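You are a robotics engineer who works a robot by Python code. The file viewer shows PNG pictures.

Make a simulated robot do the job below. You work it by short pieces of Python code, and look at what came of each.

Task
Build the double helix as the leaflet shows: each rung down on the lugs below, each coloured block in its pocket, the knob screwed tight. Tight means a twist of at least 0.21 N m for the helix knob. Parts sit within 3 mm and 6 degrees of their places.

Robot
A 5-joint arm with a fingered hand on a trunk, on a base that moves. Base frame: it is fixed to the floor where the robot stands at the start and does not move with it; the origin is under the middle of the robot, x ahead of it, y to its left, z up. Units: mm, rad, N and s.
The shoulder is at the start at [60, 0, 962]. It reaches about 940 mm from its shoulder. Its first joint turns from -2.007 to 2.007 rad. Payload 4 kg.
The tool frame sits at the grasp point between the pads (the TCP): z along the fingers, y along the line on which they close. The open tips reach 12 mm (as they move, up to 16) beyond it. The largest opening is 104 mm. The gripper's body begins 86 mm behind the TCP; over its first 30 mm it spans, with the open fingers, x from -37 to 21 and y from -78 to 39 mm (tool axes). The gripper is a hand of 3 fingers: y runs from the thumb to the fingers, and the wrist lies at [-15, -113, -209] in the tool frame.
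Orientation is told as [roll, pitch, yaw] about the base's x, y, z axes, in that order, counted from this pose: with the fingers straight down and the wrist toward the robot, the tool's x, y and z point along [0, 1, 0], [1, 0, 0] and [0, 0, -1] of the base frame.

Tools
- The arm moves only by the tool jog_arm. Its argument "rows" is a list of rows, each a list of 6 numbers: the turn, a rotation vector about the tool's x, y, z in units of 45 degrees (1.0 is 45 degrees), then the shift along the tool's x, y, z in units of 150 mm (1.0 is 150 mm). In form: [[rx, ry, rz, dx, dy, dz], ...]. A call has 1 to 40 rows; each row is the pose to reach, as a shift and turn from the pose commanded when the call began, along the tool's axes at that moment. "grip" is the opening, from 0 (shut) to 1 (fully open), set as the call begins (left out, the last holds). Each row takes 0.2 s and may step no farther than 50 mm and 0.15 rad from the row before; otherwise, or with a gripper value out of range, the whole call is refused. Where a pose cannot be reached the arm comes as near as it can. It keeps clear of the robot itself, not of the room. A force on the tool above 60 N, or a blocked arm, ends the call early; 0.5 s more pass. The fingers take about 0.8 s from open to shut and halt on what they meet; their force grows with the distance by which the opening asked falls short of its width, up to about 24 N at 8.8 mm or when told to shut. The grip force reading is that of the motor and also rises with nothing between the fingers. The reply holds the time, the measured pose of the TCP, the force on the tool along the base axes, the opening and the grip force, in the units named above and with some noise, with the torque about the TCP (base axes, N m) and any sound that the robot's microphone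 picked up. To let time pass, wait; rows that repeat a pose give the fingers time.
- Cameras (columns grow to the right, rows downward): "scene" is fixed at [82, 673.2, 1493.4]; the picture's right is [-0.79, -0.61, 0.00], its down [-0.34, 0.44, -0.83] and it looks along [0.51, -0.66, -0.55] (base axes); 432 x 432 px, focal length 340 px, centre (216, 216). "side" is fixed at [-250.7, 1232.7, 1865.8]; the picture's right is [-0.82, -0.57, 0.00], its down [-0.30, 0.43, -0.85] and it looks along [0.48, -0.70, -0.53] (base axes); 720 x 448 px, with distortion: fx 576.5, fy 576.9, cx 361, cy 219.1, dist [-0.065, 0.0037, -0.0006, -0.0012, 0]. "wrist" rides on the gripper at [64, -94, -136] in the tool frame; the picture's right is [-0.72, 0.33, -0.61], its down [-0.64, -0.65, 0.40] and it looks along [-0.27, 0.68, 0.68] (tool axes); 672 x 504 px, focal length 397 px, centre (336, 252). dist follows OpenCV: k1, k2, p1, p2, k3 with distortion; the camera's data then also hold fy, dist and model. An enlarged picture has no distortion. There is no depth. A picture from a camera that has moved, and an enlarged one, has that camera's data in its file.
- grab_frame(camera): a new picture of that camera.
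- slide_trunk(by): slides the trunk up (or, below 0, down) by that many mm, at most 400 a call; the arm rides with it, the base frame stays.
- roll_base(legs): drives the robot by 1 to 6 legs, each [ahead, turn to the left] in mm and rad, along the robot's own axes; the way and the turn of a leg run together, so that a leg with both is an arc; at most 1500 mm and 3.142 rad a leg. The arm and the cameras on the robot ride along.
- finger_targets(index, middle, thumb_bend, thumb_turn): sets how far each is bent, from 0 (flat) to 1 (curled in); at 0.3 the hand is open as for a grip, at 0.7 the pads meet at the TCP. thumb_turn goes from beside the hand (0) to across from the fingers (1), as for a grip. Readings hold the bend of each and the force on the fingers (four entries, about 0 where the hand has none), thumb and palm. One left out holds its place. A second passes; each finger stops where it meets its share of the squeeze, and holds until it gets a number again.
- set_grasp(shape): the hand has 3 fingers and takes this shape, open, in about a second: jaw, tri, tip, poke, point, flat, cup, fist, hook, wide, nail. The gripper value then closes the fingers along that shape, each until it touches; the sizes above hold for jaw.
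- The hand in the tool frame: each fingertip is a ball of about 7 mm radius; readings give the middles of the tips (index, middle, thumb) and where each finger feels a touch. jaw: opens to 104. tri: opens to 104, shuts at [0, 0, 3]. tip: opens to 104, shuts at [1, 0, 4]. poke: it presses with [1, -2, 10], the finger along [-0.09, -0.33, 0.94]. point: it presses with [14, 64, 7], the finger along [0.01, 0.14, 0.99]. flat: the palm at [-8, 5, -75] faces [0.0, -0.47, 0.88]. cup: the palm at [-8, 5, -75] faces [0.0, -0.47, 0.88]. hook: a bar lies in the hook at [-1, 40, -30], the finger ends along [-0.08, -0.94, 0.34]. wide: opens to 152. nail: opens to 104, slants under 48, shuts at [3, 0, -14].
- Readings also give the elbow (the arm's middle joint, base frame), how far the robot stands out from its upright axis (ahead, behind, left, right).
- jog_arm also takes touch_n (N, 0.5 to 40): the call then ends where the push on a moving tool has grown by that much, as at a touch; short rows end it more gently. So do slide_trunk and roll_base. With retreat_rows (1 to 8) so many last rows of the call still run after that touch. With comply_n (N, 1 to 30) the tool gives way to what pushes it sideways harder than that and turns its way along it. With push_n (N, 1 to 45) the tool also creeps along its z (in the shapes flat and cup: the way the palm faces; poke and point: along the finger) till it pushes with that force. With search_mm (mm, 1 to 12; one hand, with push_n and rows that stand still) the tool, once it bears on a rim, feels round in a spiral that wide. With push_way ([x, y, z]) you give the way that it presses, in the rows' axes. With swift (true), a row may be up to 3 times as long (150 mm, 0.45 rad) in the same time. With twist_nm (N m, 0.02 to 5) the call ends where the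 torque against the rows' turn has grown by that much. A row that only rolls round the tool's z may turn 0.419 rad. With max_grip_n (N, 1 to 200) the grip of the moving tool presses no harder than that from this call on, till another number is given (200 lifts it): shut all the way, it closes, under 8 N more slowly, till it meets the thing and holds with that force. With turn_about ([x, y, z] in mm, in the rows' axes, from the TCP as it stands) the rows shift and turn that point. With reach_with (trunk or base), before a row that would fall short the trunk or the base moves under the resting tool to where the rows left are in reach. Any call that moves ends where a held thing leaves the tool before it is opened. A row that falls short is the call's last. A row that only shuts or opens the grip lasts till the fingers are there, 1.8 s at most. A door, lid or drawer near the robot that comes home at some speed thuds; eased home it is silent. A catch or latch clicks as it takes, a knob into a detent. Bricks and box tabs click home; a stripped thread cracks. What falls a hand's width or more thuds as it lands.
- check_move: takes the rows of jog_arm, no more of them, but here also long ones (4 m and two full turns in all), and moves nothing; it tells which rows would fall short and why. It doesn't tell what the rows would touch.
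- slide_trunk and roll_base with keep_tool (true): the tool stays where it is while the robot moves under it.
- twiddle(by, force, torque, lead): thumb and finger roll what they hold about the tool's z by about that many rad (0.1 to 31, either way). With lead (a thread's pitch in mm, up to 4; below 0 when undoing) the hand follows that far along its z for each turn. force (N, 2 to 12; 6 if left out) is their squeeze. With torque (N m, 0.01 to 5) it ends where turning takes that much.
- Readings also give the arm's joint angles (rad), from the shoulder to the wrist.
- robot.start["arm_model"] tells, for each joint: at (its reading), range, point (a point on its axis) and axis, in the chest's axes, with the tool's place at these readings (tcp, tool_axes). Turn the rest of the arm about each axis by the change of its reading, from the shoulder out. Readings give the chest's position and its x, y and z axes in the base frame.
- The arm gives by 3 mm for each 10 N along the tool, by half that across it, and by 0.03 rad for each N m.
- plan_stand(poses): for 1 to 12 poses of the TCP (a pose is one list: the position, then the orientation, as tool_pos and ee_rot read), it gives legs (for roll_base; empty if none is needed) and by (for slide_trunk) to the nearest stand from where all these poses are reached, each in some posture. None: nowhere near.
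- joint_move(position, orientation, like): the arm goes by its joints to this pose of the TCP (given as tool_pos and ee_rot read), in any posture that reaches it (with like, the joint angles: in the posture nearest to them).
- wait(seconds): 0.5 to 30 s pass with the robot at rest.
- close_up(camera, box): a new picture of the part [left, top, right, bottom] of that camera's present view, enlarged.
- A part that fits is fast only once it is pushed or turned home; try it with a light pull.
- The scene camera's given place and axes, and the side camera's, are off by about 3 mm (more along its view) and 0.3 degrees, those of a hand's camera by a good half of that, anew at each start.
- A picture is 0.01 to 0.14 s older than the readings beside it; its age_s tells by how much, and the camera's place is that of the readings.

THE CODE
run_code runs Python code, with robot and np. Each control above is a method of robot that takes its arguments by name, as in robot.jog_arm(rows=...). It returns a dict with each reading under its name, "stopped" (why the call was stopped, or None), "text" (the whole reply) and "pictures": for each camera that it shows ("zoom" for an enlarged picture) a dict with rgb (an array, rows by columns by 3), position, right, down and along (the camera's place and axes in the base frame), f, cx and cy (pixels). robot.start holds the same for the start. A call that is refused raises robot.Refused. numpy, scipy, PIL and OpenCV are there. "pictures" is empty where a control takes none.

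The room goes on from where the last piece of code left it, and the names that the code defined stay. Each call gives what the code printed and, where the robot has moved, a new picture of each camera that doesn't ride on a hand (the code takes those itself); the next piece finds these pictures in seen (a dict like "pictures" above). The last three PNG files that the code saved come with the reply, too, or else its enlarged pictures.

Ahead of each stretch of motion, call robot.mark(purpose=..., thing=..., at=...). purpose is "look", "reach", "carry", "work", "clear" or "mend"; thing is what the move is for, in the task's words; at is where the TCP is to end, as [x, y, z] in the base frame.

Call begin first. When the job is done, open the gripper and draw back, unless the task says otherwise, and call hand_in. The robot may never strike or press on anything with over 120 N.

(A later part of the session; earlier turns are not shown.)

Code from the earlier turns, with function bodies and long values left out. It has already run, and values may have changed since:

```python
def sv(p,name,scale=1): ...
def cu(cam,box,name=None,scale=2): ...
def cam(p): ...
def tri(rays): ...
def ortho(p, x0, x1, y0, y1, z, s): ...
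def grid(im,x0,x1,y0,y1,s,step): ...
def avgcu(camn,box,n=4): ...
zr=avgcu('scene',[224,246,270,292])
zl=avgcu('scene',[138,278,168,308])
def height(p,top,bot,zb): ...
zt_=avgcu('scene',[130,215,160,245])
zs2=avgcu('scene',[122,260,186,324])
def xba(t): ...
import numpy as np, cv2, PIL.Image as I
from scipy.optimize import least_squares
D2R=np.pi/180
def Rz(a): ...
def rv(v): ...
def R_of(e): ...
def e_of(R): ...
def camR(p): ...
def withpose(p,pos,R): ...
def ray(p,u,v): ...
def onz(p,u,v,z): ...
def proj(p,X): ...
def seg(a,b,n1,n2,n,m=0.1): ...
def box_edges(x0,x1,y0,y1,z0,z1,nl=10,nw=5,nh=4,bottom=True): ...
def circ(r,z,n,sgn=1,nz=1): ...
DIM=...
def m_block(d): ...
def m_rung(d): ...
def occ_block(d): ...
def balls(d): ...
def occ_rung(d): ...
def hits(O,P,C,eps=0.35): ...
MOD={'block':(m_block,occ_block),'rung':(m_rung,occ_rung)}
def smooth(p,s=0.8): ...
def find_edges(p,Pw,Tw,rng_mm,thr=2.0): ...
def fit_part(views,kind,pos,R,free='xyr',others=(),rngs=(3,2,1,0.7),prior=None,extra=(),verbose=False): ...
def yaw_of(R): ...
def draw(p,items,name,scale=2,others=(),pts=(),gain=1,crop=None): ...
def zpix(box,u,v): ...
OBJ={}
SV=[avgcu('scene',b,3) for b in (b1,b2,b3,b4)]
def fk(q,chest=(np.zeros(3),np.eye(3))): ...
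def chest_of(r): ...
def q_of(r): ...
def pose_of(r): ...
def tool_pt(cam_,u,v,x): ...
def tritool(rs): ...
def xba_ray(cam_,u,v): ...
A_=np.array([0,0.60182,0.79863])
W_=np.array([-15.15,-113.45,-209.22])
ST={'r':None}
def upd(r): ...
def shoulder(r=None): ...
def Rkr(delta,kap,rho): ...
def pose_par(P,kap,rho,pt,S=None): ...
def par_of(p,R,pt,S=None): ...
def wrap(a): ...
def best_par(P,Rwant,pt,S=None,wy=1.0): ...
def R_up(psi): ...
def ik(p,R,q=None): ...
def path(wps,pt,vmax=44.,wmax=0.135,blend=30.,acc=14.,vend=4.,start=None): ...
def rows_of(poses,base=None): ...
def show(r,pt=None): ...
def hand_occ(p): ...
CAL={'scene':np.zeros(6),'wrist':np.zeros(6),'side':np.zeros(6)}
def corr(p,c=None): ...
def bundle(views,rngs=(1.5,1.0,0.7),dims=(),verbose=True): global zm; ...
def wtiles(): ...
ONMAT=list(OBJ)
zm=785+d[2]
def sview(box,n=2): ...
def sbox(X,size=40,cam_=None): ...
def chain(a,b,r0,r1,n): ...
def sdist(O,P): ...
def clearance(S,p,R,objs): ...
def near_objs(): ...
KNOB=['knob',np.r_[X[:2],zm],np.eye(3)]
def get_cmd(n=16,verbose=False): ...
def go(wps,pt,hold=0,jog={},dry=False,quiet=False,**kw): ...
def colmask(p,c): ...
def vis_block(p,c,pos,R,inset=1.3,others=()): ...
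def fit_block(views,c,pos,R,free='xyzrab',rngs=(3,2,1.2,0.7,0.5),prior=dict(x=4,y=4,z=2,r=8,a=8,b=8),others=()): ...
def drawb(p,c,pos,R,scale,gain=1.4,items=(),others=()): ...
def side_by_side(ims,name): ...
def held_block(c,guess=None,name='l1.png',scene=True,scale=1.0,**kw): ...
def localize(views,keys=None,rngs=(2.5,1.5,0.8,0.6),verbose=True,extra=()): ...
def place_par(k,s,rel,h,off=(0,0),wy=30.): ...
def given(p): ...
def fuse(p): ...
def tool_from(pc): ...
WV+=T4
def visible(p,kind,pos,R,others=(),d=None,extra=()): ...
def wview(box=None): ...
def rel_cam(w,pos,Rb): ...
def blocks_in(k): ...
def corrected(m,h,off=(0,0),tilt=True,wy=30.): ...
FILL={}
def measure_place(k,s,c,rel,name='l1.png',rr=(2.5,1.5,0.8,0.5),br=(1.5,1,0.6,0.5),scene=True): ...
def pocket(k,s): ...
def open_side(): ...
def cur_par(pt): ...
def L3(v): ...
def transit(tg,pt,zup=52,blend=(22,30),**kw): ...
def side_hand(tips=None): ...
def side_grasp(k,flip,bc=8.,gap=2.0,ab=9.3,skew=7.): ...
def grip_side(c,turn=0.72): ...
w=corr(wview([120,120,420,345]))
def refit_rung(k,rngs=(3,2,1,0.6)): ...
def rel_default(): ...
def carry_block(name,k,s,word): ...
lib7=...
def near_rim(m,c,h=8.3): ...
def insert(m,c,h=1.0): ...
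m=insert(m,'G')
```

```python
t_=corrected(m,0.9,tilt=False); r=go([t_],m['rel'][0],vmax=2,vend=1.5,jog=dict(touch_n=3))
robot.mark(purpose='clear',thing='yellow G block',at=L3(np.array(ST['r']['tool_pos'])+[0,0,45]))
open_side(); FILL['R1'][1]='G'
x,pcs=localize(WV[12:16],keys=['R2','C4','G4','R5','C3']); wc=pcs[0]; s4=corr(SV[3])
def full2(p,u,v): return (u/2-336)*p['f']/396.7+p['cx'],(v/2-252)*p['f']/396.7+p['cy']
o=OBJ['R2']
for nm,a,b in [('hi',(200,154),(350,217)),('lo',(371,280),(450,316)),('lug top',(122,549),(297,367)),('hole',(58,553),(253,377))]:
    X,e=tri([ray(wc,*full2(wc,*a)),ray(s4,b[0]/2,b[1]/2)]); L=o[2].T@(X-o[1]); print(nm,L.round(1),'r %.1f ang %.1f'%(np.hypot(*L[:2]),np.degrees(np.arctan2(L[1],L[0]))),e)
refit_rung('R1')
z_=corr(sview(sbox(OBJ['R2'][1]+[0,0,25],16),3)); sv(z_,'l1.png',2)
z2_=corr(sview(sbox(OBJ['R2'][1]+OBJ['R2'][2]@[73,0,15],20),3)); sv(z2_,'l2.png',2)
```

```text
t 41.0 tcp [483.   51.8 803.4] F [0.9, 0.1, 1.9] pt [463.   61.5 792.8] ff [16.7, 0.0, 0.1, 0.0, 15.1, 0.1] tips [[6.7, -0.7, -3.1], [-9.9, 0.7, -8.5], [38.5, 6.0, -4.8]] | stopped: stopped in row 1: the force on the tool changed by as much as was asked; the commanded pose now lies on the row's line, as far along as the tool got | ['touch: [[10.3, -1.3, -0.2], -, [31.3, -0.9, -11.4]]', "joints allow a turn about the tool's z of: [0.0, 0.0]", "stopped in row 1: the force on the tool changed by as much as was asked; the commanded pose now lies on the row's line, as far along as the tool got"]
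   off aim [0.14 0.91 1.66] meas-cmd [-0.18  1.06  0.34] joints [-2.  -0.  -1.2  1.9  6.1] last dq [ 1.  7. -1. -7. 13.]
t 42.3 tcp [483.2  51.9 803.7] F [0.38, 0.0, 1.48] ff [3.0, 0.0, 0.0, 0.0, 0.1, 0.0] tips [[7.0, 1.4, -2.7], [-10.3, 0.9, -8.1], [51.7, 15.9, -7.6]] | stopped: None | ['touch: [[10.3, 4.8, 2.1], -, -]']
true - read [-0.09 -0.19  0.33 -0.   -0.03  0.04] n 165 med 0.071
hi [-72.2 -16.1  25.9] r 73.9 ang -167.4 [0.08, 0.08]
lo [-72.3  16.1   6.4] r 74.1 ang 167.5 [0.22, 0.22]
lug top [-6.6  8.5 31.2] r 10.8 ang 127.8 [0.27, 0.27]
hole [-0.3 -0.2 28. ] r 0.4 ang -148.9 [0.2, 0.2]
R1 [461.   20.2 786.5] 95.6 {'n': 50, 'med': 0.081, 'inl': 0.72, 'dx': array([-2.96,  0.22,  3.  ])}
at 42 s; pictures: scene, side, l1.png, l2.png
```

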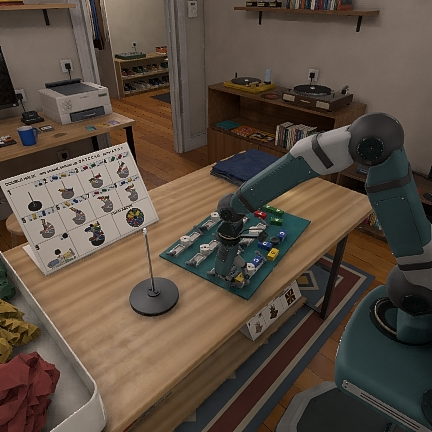

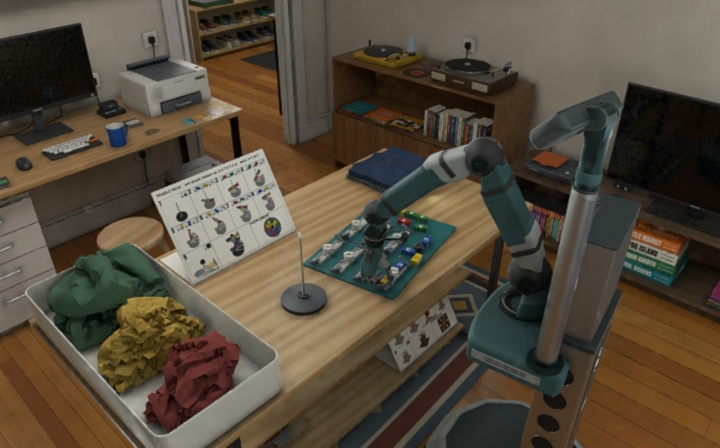

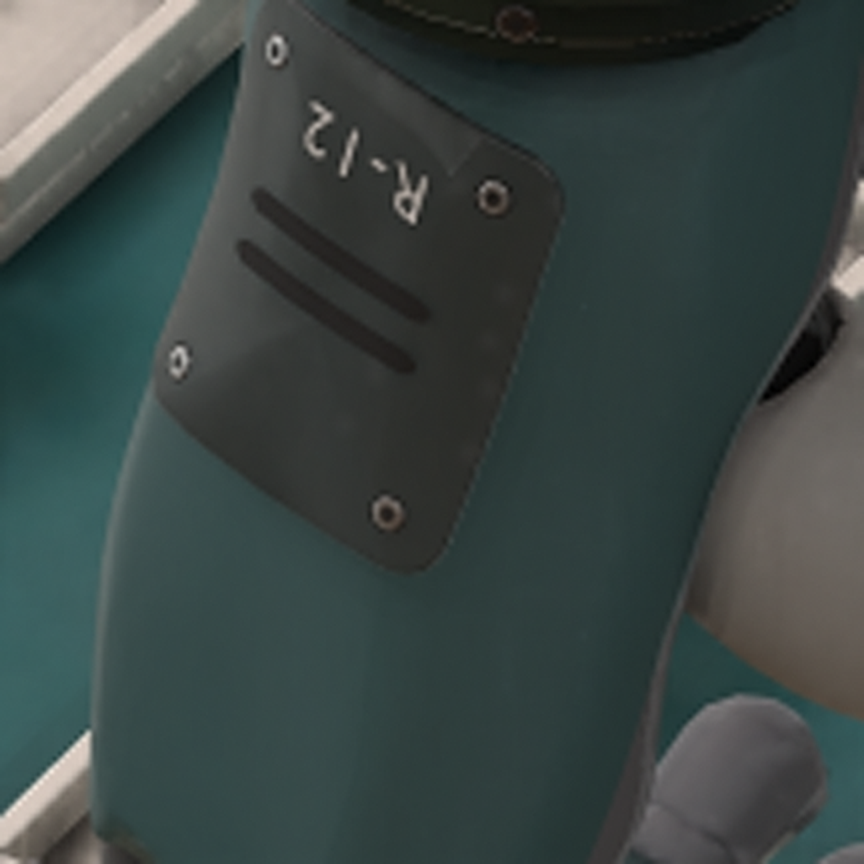

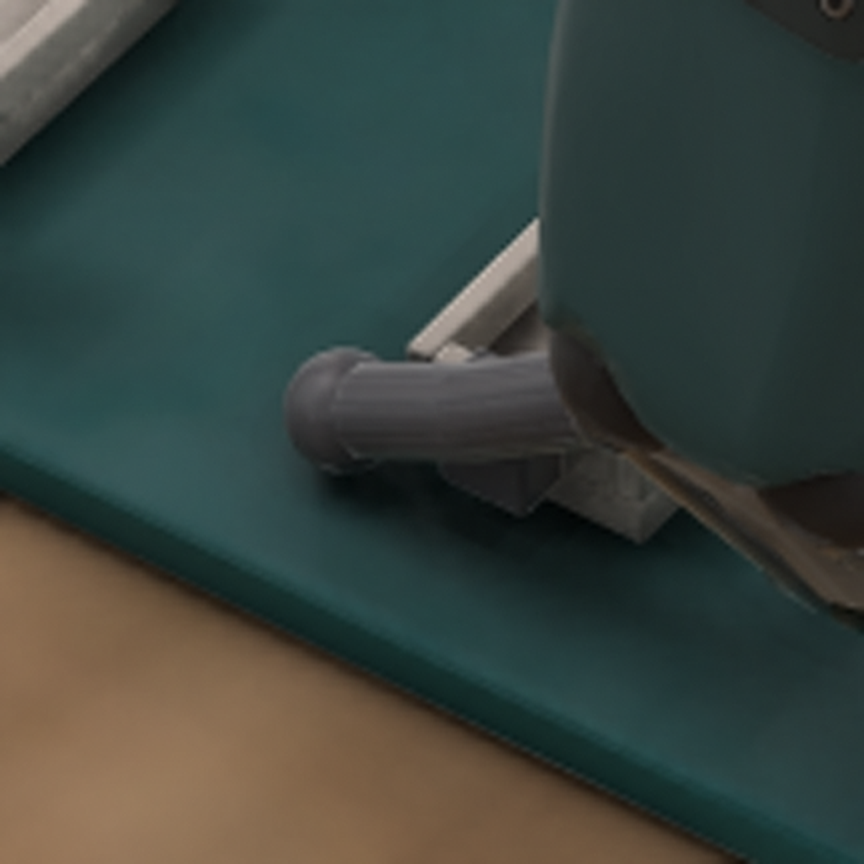

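```python
DIM.update(br=74.,ba=12.5,bz0=6.4,bz1=25.9)
def kr_of(d):
    """pitch and roll of the arm that make the tool vector d point straight down"""
    d=np.array(d,float); d/=np.linalg.norm(d); k=np.arccos(d@A_)
    s=min((least_squares(lambda x:Rkr(0,x[0],x[1])@d-[0,0,-1],[k,r0],bounds=([0,-4],[3,4])) for r0 in (-1,0,1)),key=lambda s:s.cost+1e-9*abs(s.x[1])); return s.x
phi=30*D2R; kr=kr_of([-np.sin(phi),0,np.cos(phi)]); print(np.degrees(kr))
Z=np.zeros(3); cur=cur_par(Z); a=cur.copy(); a[2]+=45
hub=OBJ['R1'][1]+[0,0,19]; b=np.r_[hub+[0,0,80],kr]; b=(a+b)/2; b[2]=zm+105
robot.mark(purpose='reach',thing='first rung',at=L3(hub))
r=go([a,b],Z,blend=25)
r=upd(robot.set_grasp(shape='tip')); show(r); print(r['bend'],r['opening'])
refit_rung('R1',rngs=(4,3,2,1,0.6))
s1=corr(sview(sbox(OBJ['R1'][1]+[0,0,10],56),2)); im=drawb(s1,'C',pocket('R1',-1),OBJ['R1'][2],2,gain=1.1); im2=drawb(s1,'G',pocket('R1',1),OBJ['R1'][2],2,gain=1.1); I.fromarray(np.where(im!=draw(s1,[],None,2,gain=1.1),im,im2)).save('l1.png')
sv(wview(),'l2.png',1.5)
```

```text
[46.24033964 43.81120991]
t 45.4 tcp [473.   35.2 891.8] F [0.3, 0.2, -0.7] pt [473.   35.2 891.8] ff [0.0, 0.1, 0.0, 0.1, 0.1, 0.0] tips [[5.4, -2.0, -5.4], [-10.3, 0.9, -8.1], [75.5, 41.9, -21.7]] | stopped: None | ["joints allow a turn about the tool's z of: [0.0, 0.0]"]
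   off aim [ 1.06 -0.4   0.29] meas-cmd [ 0.53 -0.34 -0.06] joints [ 1.1  0.5  0.  -2.4 -1.3] last dq [  8. -20.  19. -23.  65.]
t 46.3 tcp [472.9  35.2 891.6] F [-0.4, -0.3, 0.6] ff [0.0, 0.0, 0.0, 0.0, 0.0, 0.0] tips [[-0.3, 52.6, 3.9], [-9.6, -3.6, -45.9], [2.8, -57.0, 2.9]] | stopped: None | []
[0.33, 0.92, 0.34, 0.97] 94.7
R1 [461.2  20.1 786.5] 92.1 {'n': 83, 'med': 0.056, 'inl': 0.83, 'dx': array([ 0.15, -0.07, -3.48])}
at 50 s; pictures: scene, side, l1.png, l2.png
```

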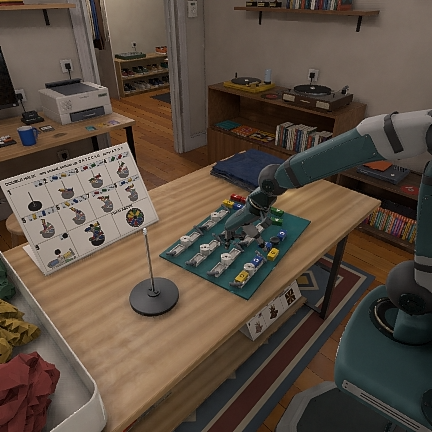

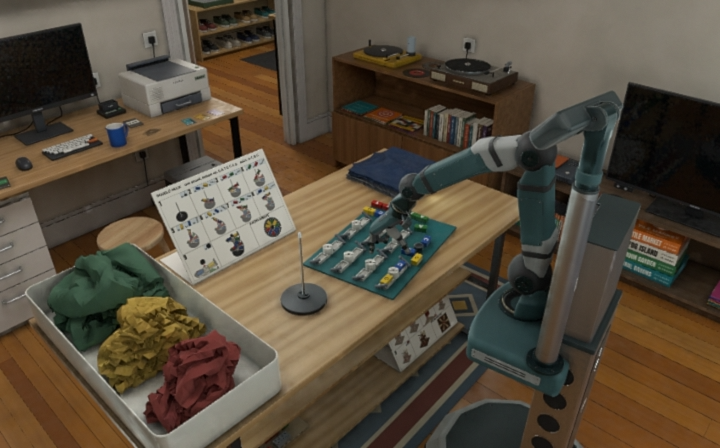

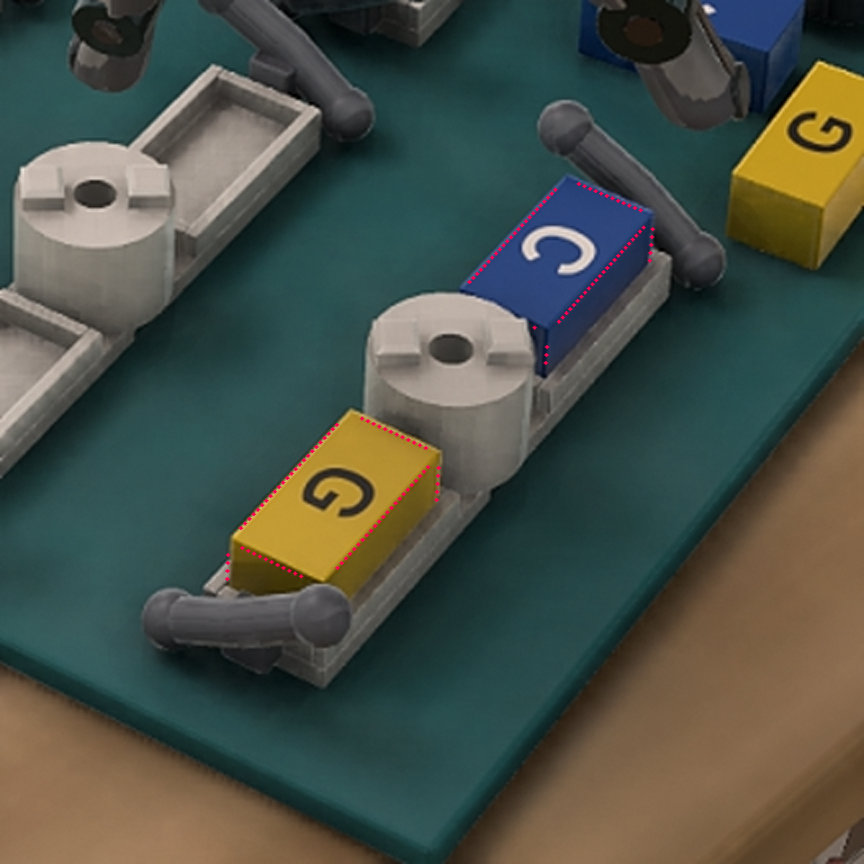

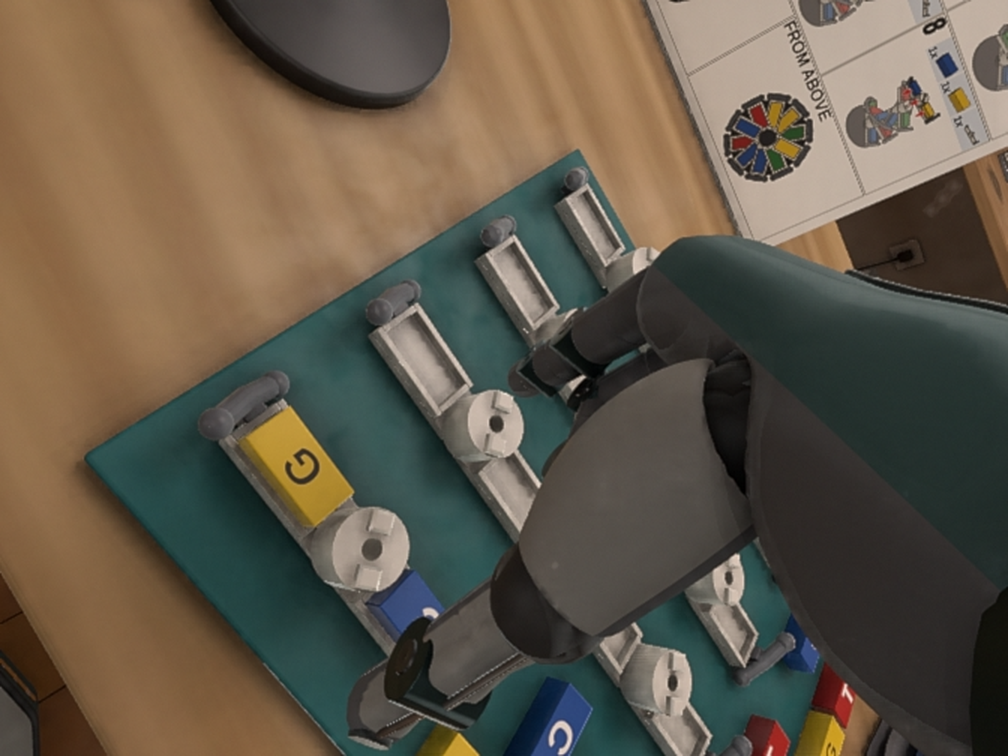

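```python
def tip_hand(g=46):
    h=g/2+7.3
    S=chain((1,h,8),(3,h+4,-8),7.2,8.5,5)+chain((3,h+4,-8),(6,h*0.5+26,-32),8.5,9,6)+chain((6,h*0.5+26,-32),(10,30,-75),9,11,7)
    S+=chain((1,-h,7),(2,-h*0.75-19,-14),7.8,9.5,6)+chain((2,-h*0.75-19,-14),(4,-h*.4-38,-45),9.5,12,6)+chain((4,-h*.4-38,-45),(8,-40,-96),13,19,6)
    S+=chain((-9.6,-3.6,-46),(-10,-2,-30),7.2,8,4)+chain((-10,-2,-30),(-11,24,-24),8,9,5)+chain((-11,24,-24),(-12,30,-75),9,11,7)
    S+=chain((8,24,-78),(4,-45,-112),14,17,8)+chain((-14,24,-78),(-20,-45,-112),14,17,8)+chain((-12,-62,-135),W_,40,48,6)+chain((64,-94,-136),(15,-85,-160),24,10,5)
    return np.array(S)
PH=np.array([1.,0,7.5]); GH=19.5
def rung_objs(): 
    d=near_objs()
    for k in ONMAT:
        for s in FILL.get(k,{}): d[k+'b%d'%s]=('block',pocket(k,s),OBJ[k][2])
    return d
g=np.r_[OBJ['R1'][1]+[0,0,GH],kr]; p,R,dl=pose_par(g[:3],g[3],g[4],PH); print(np.degrees(dl),np.degrees(np.arctan2(R[1,1],R[0,1])),clearance(tip_hand(),p,R,rung_objs()),ik(p,R))
S=tip_hand(32); Pw=S[:,:3]@R.T+p; print('rod clearance',(np.linalg.norm(Pw[:,:2]-g[:2],axis=1)-S[:,3]-4)[Pw[:,2]>zm+30].min())
hv=g.copy(); hv[2]+=24
r=go([hv],PH,jog=dict(grip=0.45)); print(r['opening'])
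w=corr(wview()); draw(w,[OBJ[k] for k in ONMAT],'l1.png',2,others=blocks_in('R1'));
```

```text
-2.6721007882532333 -36.236865830782655 {'R1b-1': (6.2, 1), 'R1b1': (6.2, 18), 'R1': (6.3, 18)} (array([ 0.0465087 ,  0.08241021,  2.65913926, -0.40694431,  0.76487561]), np.float64(0.0015359875460078363))
rod clearance 14.498977239712797
Traceback (most recent call last):
  File "code50", line 18, in <module>
    r=go([hv],PH,jog=dict(grip=0.45)); print(r['opening'])
  File "code29", line 9, in go
    if e>3 or (q<lim[:,0]+0.01).any() or (q>lim[:,1]-0.01).any(): raise Exception('out of reach %s %s %s'%(p,q,e))
                                                                  ^^^^^^^^^^^^^^^^^^^^^^^^^^^^^^^^^^^^^^^^^^^^^^^^
Exception: out of reach [460.50079018  18.80949139 844.19145714] [ 0.03421155 -0.03777439  2.59037393 -0.16699837  0.62567981] 0.004826401753714009
at 57 s; pictures: scene, side
```

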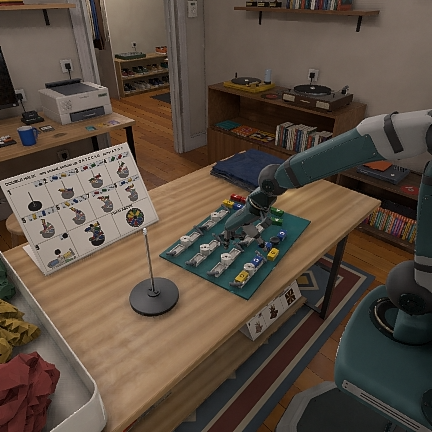

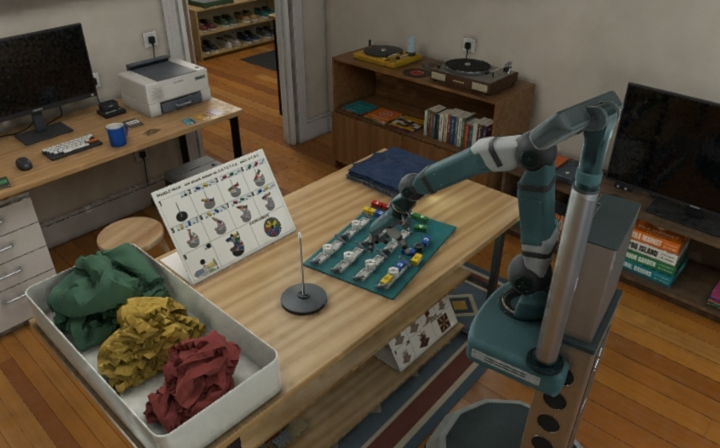

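```python
r=upd(robot.slide_trunk(by=185,keep_tool=True)); show(r); print(r['chest position'],r['joint angles'])
g=np.r_[OBJ['R1'][1]+[0,0,GH],kr]; hv=g.copy(); hv[2]+=24
print(ik(*pose_par(g[:3],g[3],g[4],PH)[:2]),ik(*pose_par(hv[:3],hv[3],hv[4],PH)[:2]))
r=go([hv],PH,jog=dict(grip=0.45)); print(r['opening'])
w=corr(wview()); draw(w,[OBJ[k] for k in ONMAT],'l1.png',2,others=blocks_in('R1'));
```

```text
t 62.5 tcp [473.2  35.  891.3] F [-0.3, -0.1, -0.1] ff [0.1, 0.1, 0.1, 0.0, 0.0, 0.0] tips [[0.3, 56.0, 3.1], [-9.1, -3.9, -47.2], [-0.1, -60.6, 0.7]] | stopped: None | []
[0.4, 0.1, 1146.7] [-0.07, 0.45, 0.0, 2.311, 0.0, -0.058, -0.239]
(array([ 0.04810106,  0.86136531,  2.51083594, -1.03770046,  0.76479329]), np.float64(0.018582142172593727)) (array([ 0.04810415,  0.76613545,  2.55085451, -0.98248918,  0.7647911 ]), np.float64(0.017824868810111333))
t 71.4 tcp [458.1  16.5 836.9] F [0.0, -0.5, -0.4] pt [460.9  20.2 830.9] ff [0.0, 0.1, 0.0, 0.0, 0.0, 0.1] tips [[0.5, 30.6, 3.6], [-9.1, -3.9, -47.2], [-0.5, -31.5, 2.5]] | stopped: None | ["joints allow a turn about the tool's z of: [0.0, 0.0]"]
   off aim [-0.32  0.09  0.91] meas-cmd [-0.31 -0.1   1.07] joints [ 0.2 -1.5  3.4 -5.2  2.7] last dq [  6.  41.   6. -73.  71.]
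47.0
at 71 s; pictures: scene, side, l1.png
```

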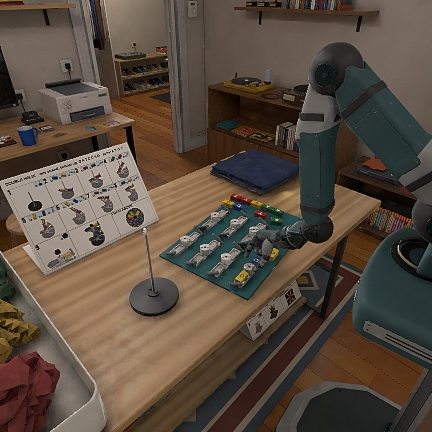

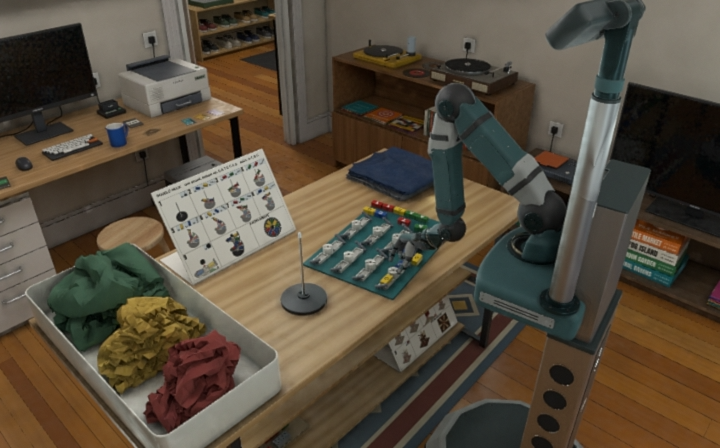

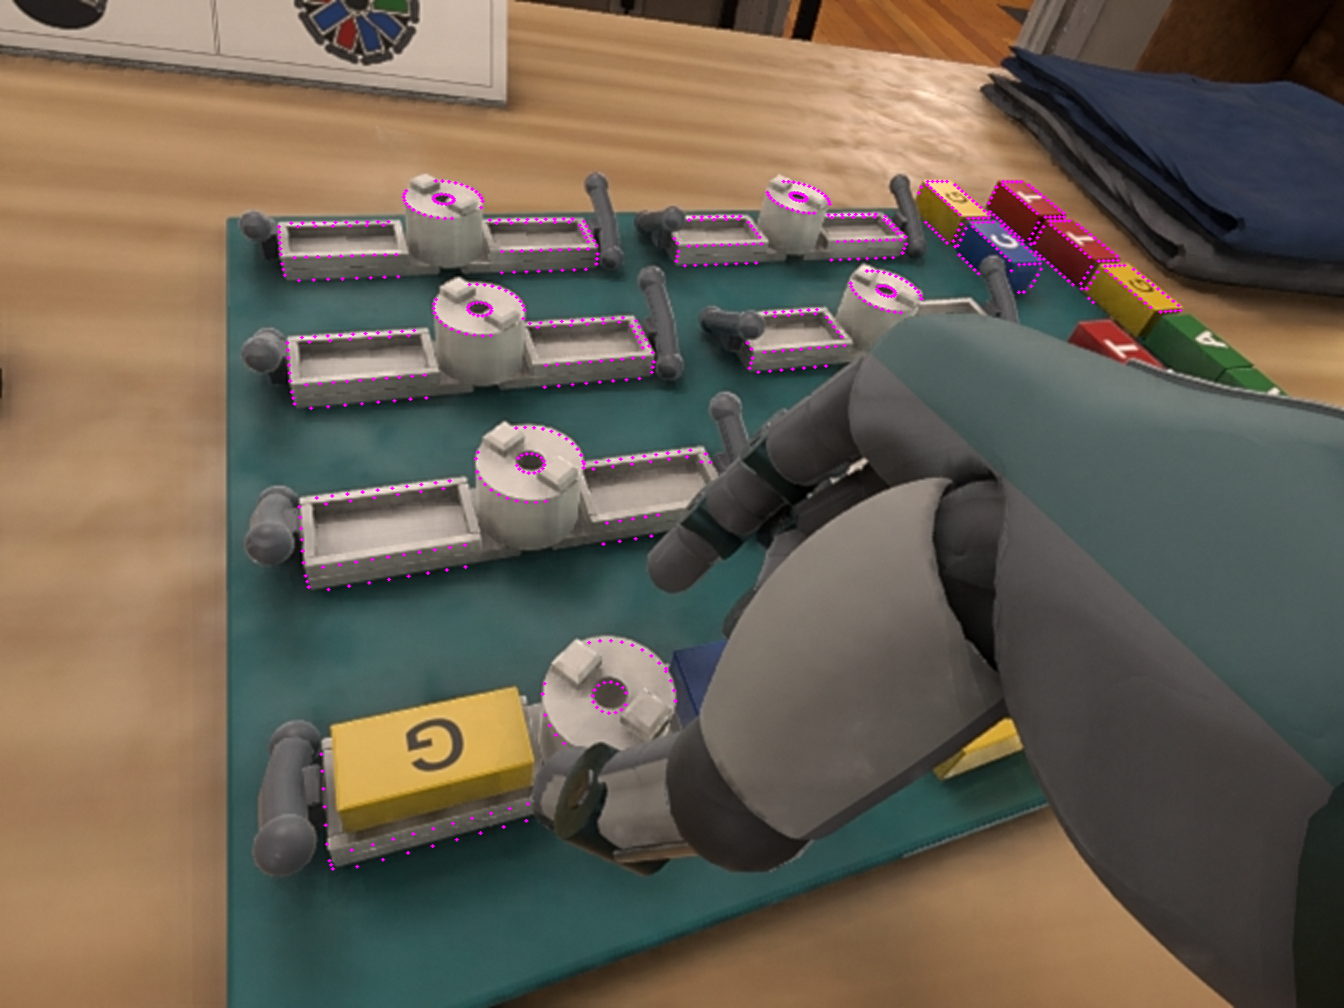

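```python
T4=wtiles()
for p in T4: p['objs']=['R2','R3','R4','R6','R7','T1','T2','G1','G3','C1']
for p in SV+WV: p['objs']=[k for k in p['objs'] if k not in('R1','G2','C2','A2','A3')]
keep={k:OBJ[k][1].copy() for k in OBJ}; zm0=zm
WV+=T4; bundle(SV+WV,rngs=(1.2,0.7,0.6))
for k in ('R1','A2','A3'): OBJ[k][1][2]=zm
KNOB[1][2]=zm
refit_rung('R1')
x,pcs=localize(T4,keys=T4[0]['objs']); tp,R=tool_from(pcs[0]); print('true-cmd',(tp-ST['cmd'][0]).round(2))
```

```text
zm 787.67 +- 0.82 {'scene': [-0.37, -0.38, -0.76, -0.07, -0.11, 0.21], 'wrist': [-0.09, 0.45, -0.79, 0.08, 0.05, 0.1]} sd [1.25 0.95 0.95 0.04 0.06 0.05 0.46 0.36 0.8  0.06 0.06 0.07] {}
per pose [[0.27, 0.22, 0.23, -0.05, 0.01, 0.07], [-0.28, -0.25, 0.08, 0.03, 0.01, -0.07], [-0.18, 0.07, 0.23, 0.02, -0.03, 0.0], [0.2, 0.02, -0.34, 0.03, 0.02, -0.04], [-0.03, 0.06, -0.26, -0.0, 0.01, 0.07]]
[('scene', 859, 0.055), ('scene', 472, 0.065), ('scene', 431, 0.032), ('scene', 446, 0.045), ('wrist', 60, 0.063), ('wrist', 61, 0.054), ('wrist', 34, 0.043), ('wrist', 61, 0.057), ('wrist', 40, 0.085), ('wrist', 48, 0.118), ('wrist', 57, 0.064), ('wrist', 22, 0.117), ('wrist', 82, 0.072), ('wrist', 324, 0.06), ('wrist', 35, 0.065), ('wrist', 433, 0.076)]
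R1 [461.3  20.2 787.7] 92.0 {'n': 58, 'med': 0.045, 'inl': 0.86, 'dx': array([ 0.08,  0.11, -0.11])}
true - read [-0.17  0.13  0.12  0.04 -0.03 -0.06] n 798 med 0.08
true-cmd [-1.07 -0.37  0.77]
at 71 s; pictures: 608_zoom.png, 609_zoom.png, 610_zoom.png
```

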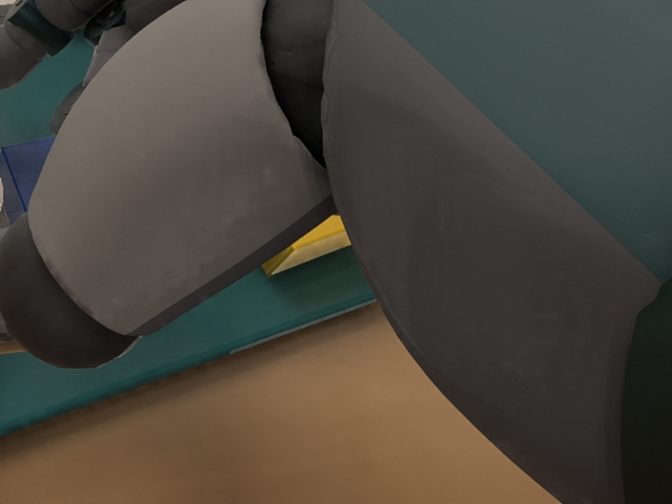

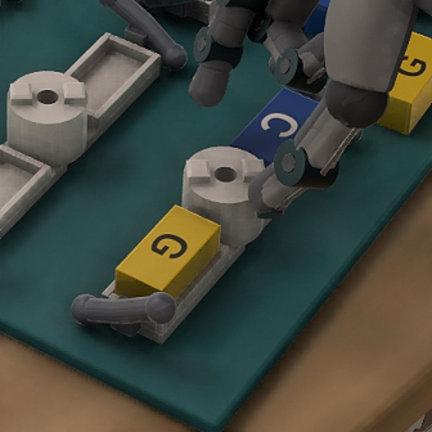

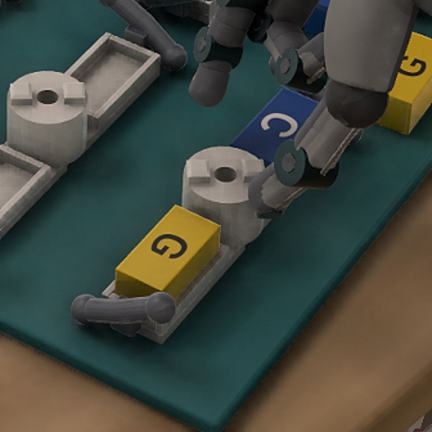

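```python
PH=np.array([0.3,-0.3,3.3])
g=np.r_[OBJ['R1'][1]+[0.8,0.3,GH-0.6],kr]; via=g.copy(); via[2]+=14
r=go([via,g],PH,blend=4,vmax=8,jog=dict(touch_n=2.5))
def shut(n=7,grip=0.0,rows=1):
    r=upd(robot.jog_arm(rows=[[0,0,0,0,0,0]]*rows,grip=grip,max_grip_n=n)); show(r); print('opening',r['opening'],'grip',r['grip_force']); return r
if r['stopped'] is None: r=shut(7)
w=corr(wview([110,240,400,458])); draw(w,[OBJ['R1']],'l1.png',1.5,others=blocks_in('R1'));
s1=corr(sview(sbox(OBJ['R1'][1]+[0,0,10],56),2)); draw(s1,[OBJ['R1']],'l2.png',2,others=blocks_in('R1'));
```

```text
t 72.8 tcp [462.2  19.7 807.8] F [0.7, 0.8, -0.4] pt [463.1  21.4 805.1] ff [0.1, 0.0, 0.0, 0.1, 0.0, 0.1] tips [[0.5, 30.6, 3.6], [-9.1, -3.9, -47.2], [-0.5, -31.5, 2.5]] | stopped: None | ["joints allow a turn about the tool's z of: [0.0, 0.0]"]
   off aim [ 1.03  0.88 -1.48] meas-cmd [ 1.04  0.9  -1.38] joints [-1.4  5.6 -5.  -1.5  2.1] last dq [ -0.  52. -23. -28.  -0.]
t 74.5 tcp [462.1  19.6 807.9] F [0.13, -0.19, 0.14] ff [6.3, 0.1, 0.1, 0.0, 6.3, 0.1] tips [[0.5, 20.1, 3.6], [-8.8, -4.4, -52.0], [0.6, -20.4, 3.1]] | stopped: None | ['touch: [[-1.2, 14.3, 3.2], -, [0.7, -15.6, 3.9]]', "joints allow a turn about the tool's z of: [0.0, 0.0]"]
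opening 25.6 grip 7.2
at 75 s; pictures: scene, side, l1.png, l2.png
```

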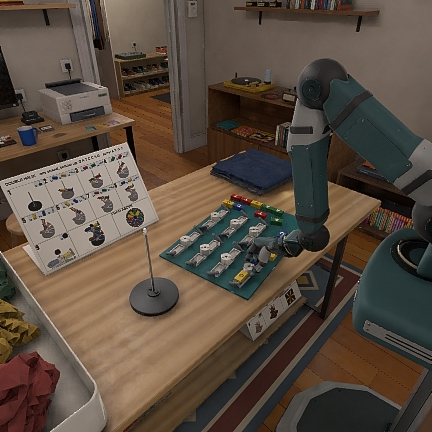

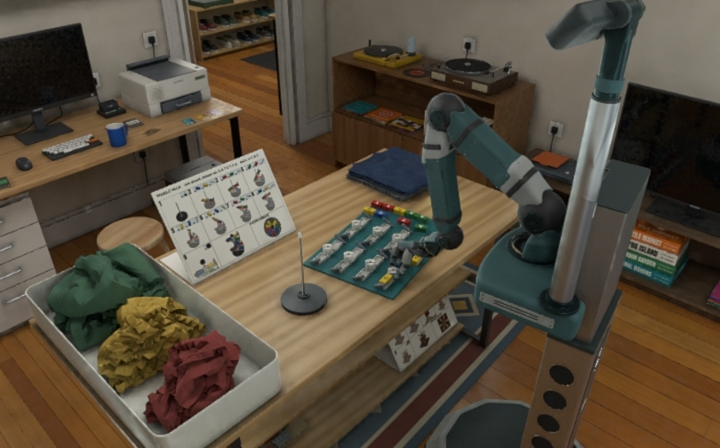

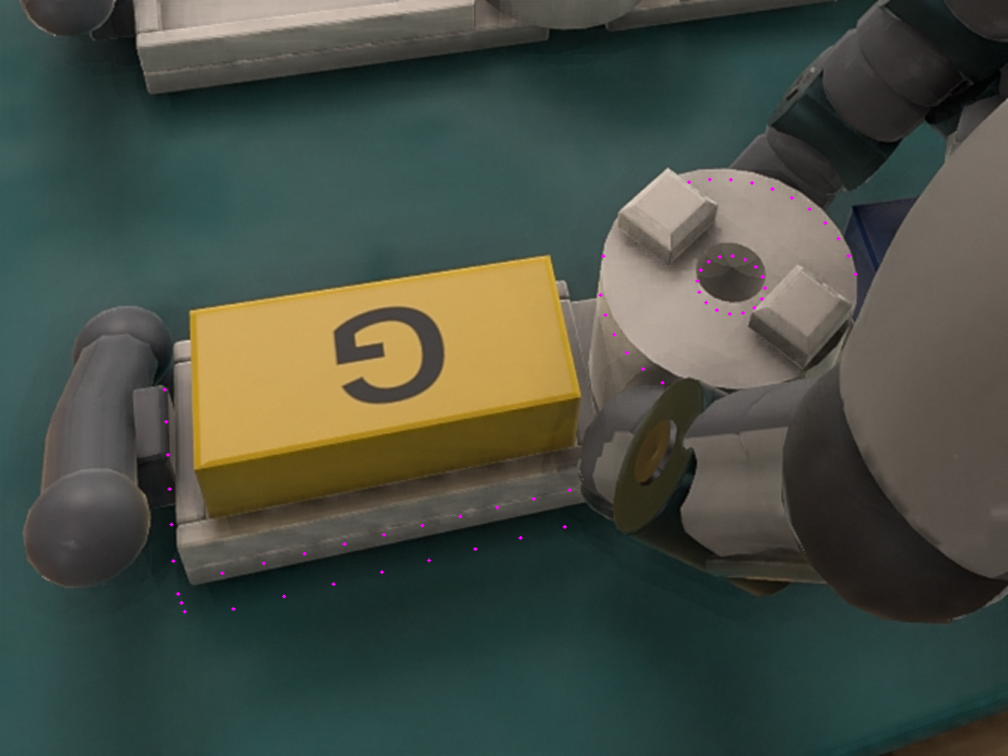

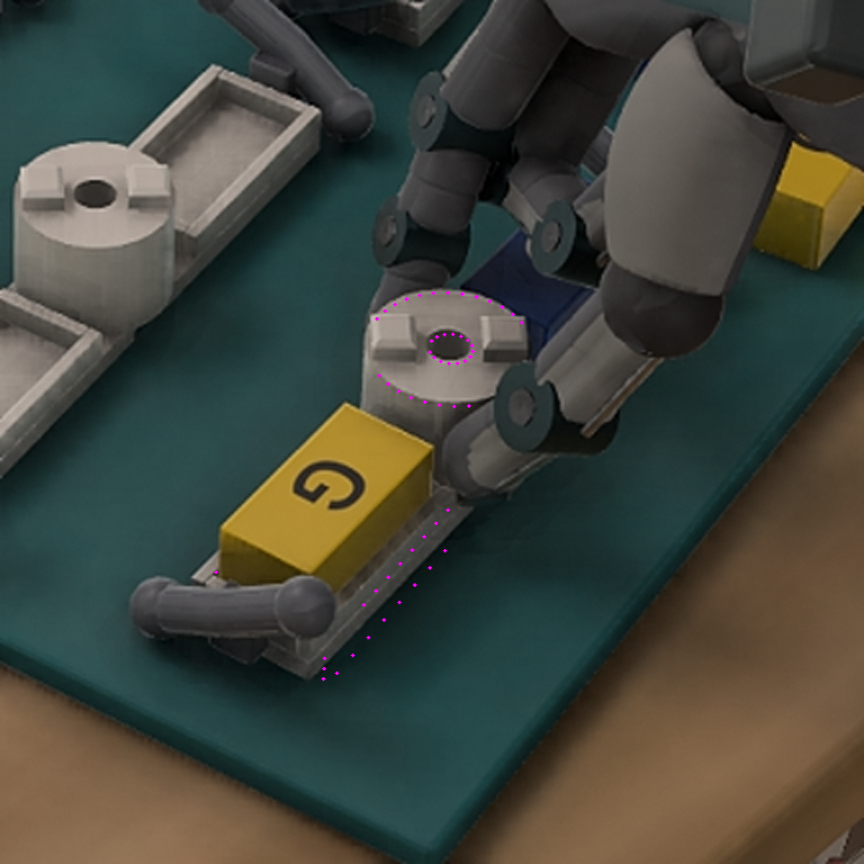

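```python
# side camera into the calibration
sdv=avgcu('side',[320,195,460,282],3); sdv['cam']='side'; sdv['objs']=['R3','R4','R6','R7','T1','T2','G1','G3','C1']; sdv['tool']=pose_of(ST['r']); sdv['tips']=np.array(ST['r']['fingertips'])
def cal_fixed(p,rngs=(12,8,5,3,1.5,1)):
    smooth(p); c=CAL[p['cam']].copy()
    for rg in rngs:
        pc=corr(p,c); obs=[]
        for k in p['objs']:
            kind,pos,R=OBJ[k]; E,ok=visible(pc,kind,pos,R,[OBJ[j] for j in ONMAT if j!=k]); E=E[ok]
            if len(E)<4: continue
            Pw=E[:,:3]@R.T+pos; q,n,ok,w,ppm=find_edges(pc,Pw,E[:,3:6]@R.T,rg); obs.append((Pw[ok],q[ok],n[ok],w[ok]/ppm))
        P,q,n,w=[np.concatenate(z) for z in zip(*obs)]
        f=lambda c: np.r_[((proj(corr(p,c),P)-q)*n).sum(1)*w,0.5*c/[2,2,4,.25,.25,.25]]
        c=least_squares(f,c,loss='cauchy',f_scale=max(.2,rg*.3)).x
    print(c.round(2),np.median(np.abs(f(c)))); return c
draw(corr(sdv),[OBJ[k] for k in sdv['objs']],'l1.png',2);
for z_ in (zl,zt_,zs2,zr): z_['cam']='scene'
cz=corr(zr); print('mat edge',height(cz,(700/2.5,1075/2.5),(703/2.5,1101/2.5),783.5))
for zb_ in (799,801,803):
    B=onz(corr(zl),455/2,388/2,zb_); print(zb_,B.round(1),tri([ray(corr(zt_),421/2,398/2),(B,np.array([0,0,1.]))]))
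sd2=avgcu('side',[270,222,340,322],3); sd2['cam']='side'; sv(sd2,'l2.png',1.5); print(sd2['rgb'].shape)
```

```text
mat edge (array([409.48505456,  73.55478209, 783.5       ]), array([409.75061734,  73.69996803, 787.80423036]), [0.3, 0.3])
799 [626.2 249.4 799. ] (array([ 626.07839474,  249.26194085, 1012.81899261]), [0.18, 0.18])
801 [624.6 250.6 801. ] (array([ 624.51310504,  250.48328814, 1014.20380466]), [0.18, 0.18])
803 [623.1 251.8 803. ] (array([ 622.94781535,  251.70463543, 1015.58861671]), [0.18, 0.18])
(450, 720, 3)
at 75 s; pictures: l1.png, l2.png
```

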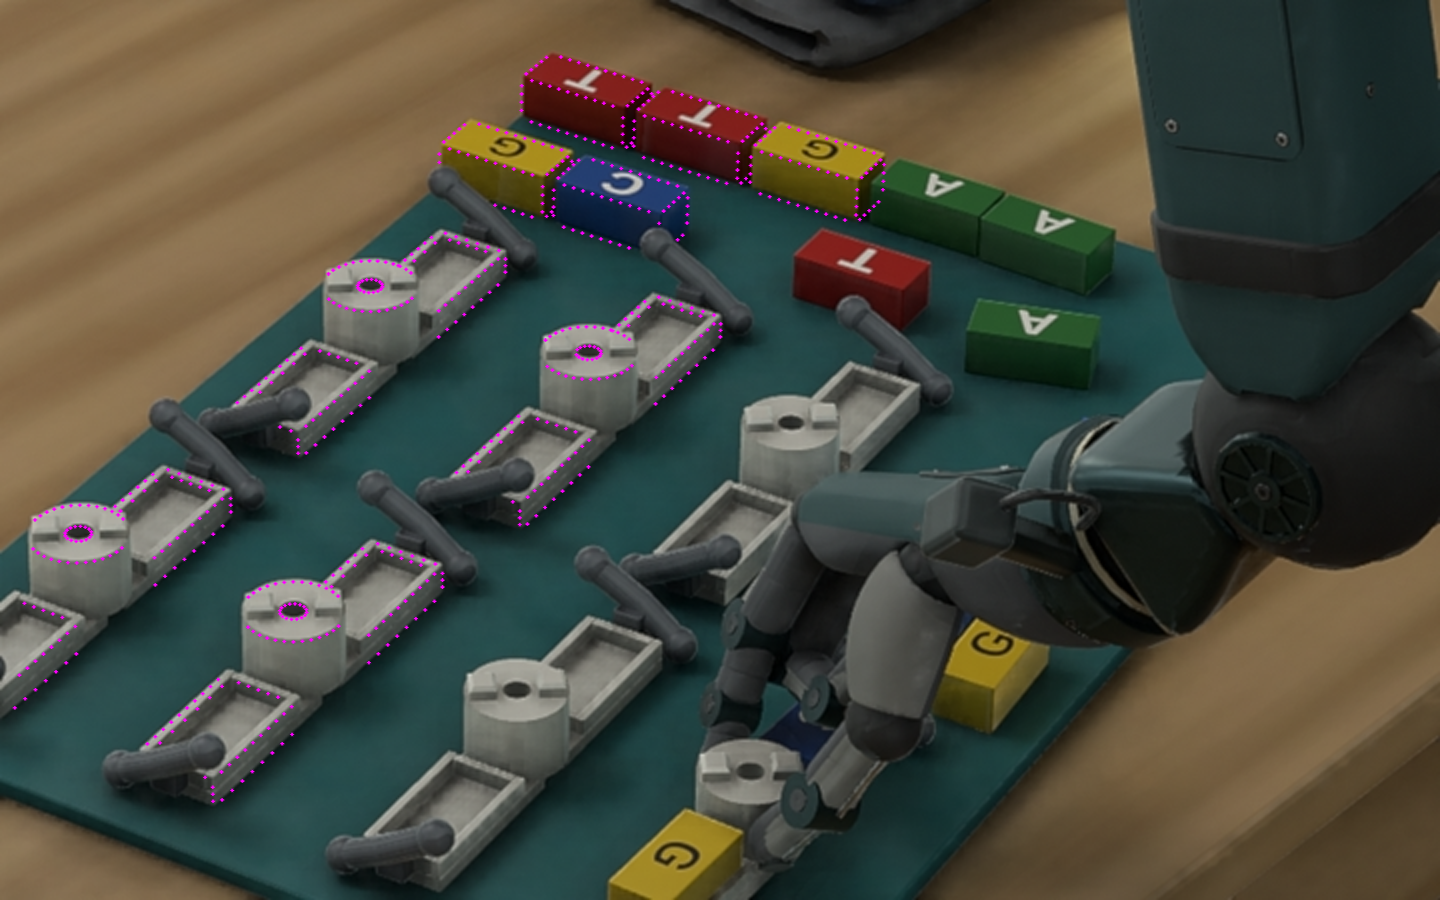

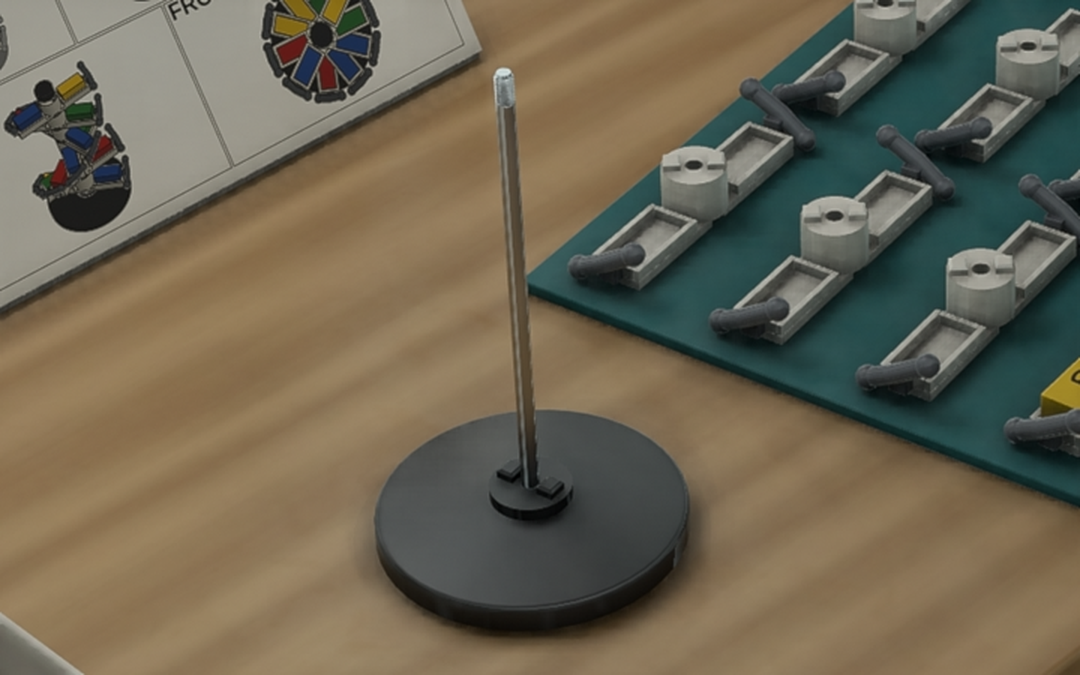

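```python
CAL['side']=cal_fixed(sdv,rngs=(2.5,1.5,1,0.8))
ZT=zm-4
DIM.update(sr=70.,sh=13.,sbr=18.,sbh=20.)
def m_stand(d): return np.array(circ(d['sr'],d['sh'],72)+circ(d['sr'],0,72,1,-1)+circ(d['sbr'],d['sbh'],36)+circ(d['sbr'],d['sh'],36,1,-1))
MOD['stand']=(m_stand,lambda d:[('cyl',d['sr'],0,d['sh']),('cyl',d['sbr'],0,d['sbh']),('cyl',4.6,0,230)])
zs3=corr(sview([122,260,186,324],3)); sd3=avgcu('side',[268,272,340,320],3); sd3['cam']='side'; sd3=corr(sd3)
x=np.array([623.,251.7,70,13.5,18,19.5])
for rg in (2.5,1.5,1,0.7):
    DIM.update(zip(('sr','sh','sbr','sbh'),x[2:])); obs=[]
    for p in (zs3,sd3):
        E,ok=visible(p,'stand',np.r_[x[:2],ZT],np.eye(3)); idx=np.where(ok)[0]; q,n,ok,w,ppm=find_edges(p,E[idx,:3]+np.r_[x[:2],ZT],E[idx,3:6],rg); obs.append((p,idx[ok],q[ok],n[ok],w[ok]/ppm))
    def f(x):
        d=dict(DIM); d.update(zip(('sr','sh','sbr','sbh'),x[2:])); E=m_stand(d)[:,:3]+np.r_[x[:2],ZT]
        return np.concatenate([((proj(p,E[i])-q)*n).sum(1)*w for p,i,q,n,w in obs])
    x=least_squares(f,x,loss='cauchy',f_scale=0.3).x
print(x.round(2),np.median(np.abs(f(x)))); DIM.update(zip(('sr','sh','sbr','sbh'),x[2:]))
STAND=['stand',np.r_[x[:2],ZT],np.eye(3)]
top=tri([ray(corr(zt_),421/2,398/2),(STAND[1],np.array([0,0,1.]))]); print('rod top',top)
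print('two-camera top',tri([ray(corr(zt_),421/2,398/2),ray(corr(sd2),504/1.5,72/1.5)]))
print('foot',tri([ray(corr(zl),455/2,388/2),(STAND[1],np.array([0,0,1.]))]))
zb=ZT+x[5]+3.2; l1=onz(corr(zl),362/2,296/2,zb); l2=onz(corr(zl),535/2,388/2,zb); print(l1,l2,(l1+l2)/2,np.degrees(np.arctan2(*(l1-l2)[1::-1])))
zl2=corr(sview([145,285,161,301],4)); draw(zl2,[STAND],'l2.png',2,gain=2);
draw(zs3,[STAND],'l1.png',2,gain=1.3);
```

```text
[ 3.74  0.67 -0.69 -0.   -0.12  0.03] 0.12370751857166223
[621.05 253.34  68.11  13.83  17.57  22.87] 0.15734478244204822
rod top (array([ 620.95998954,  253.21726002, 1017.33075821]), [0.15, 0.15])
two-camera top (array([ 620.15236852,  253.64020116, 1017.86821673]), [0.07, 0.07])
foot (array([621.07104218, 253.35953462, 805.51610145]), [0.03, 0.03])
[633.55430309 252.97027382 809.74768261] [611.73096707 251.39155227 809.74768261] [622.64263508 252.18091304 809.74768261] 4.137625288519208
at 75 s; pictures: l2.png, l1.png
```

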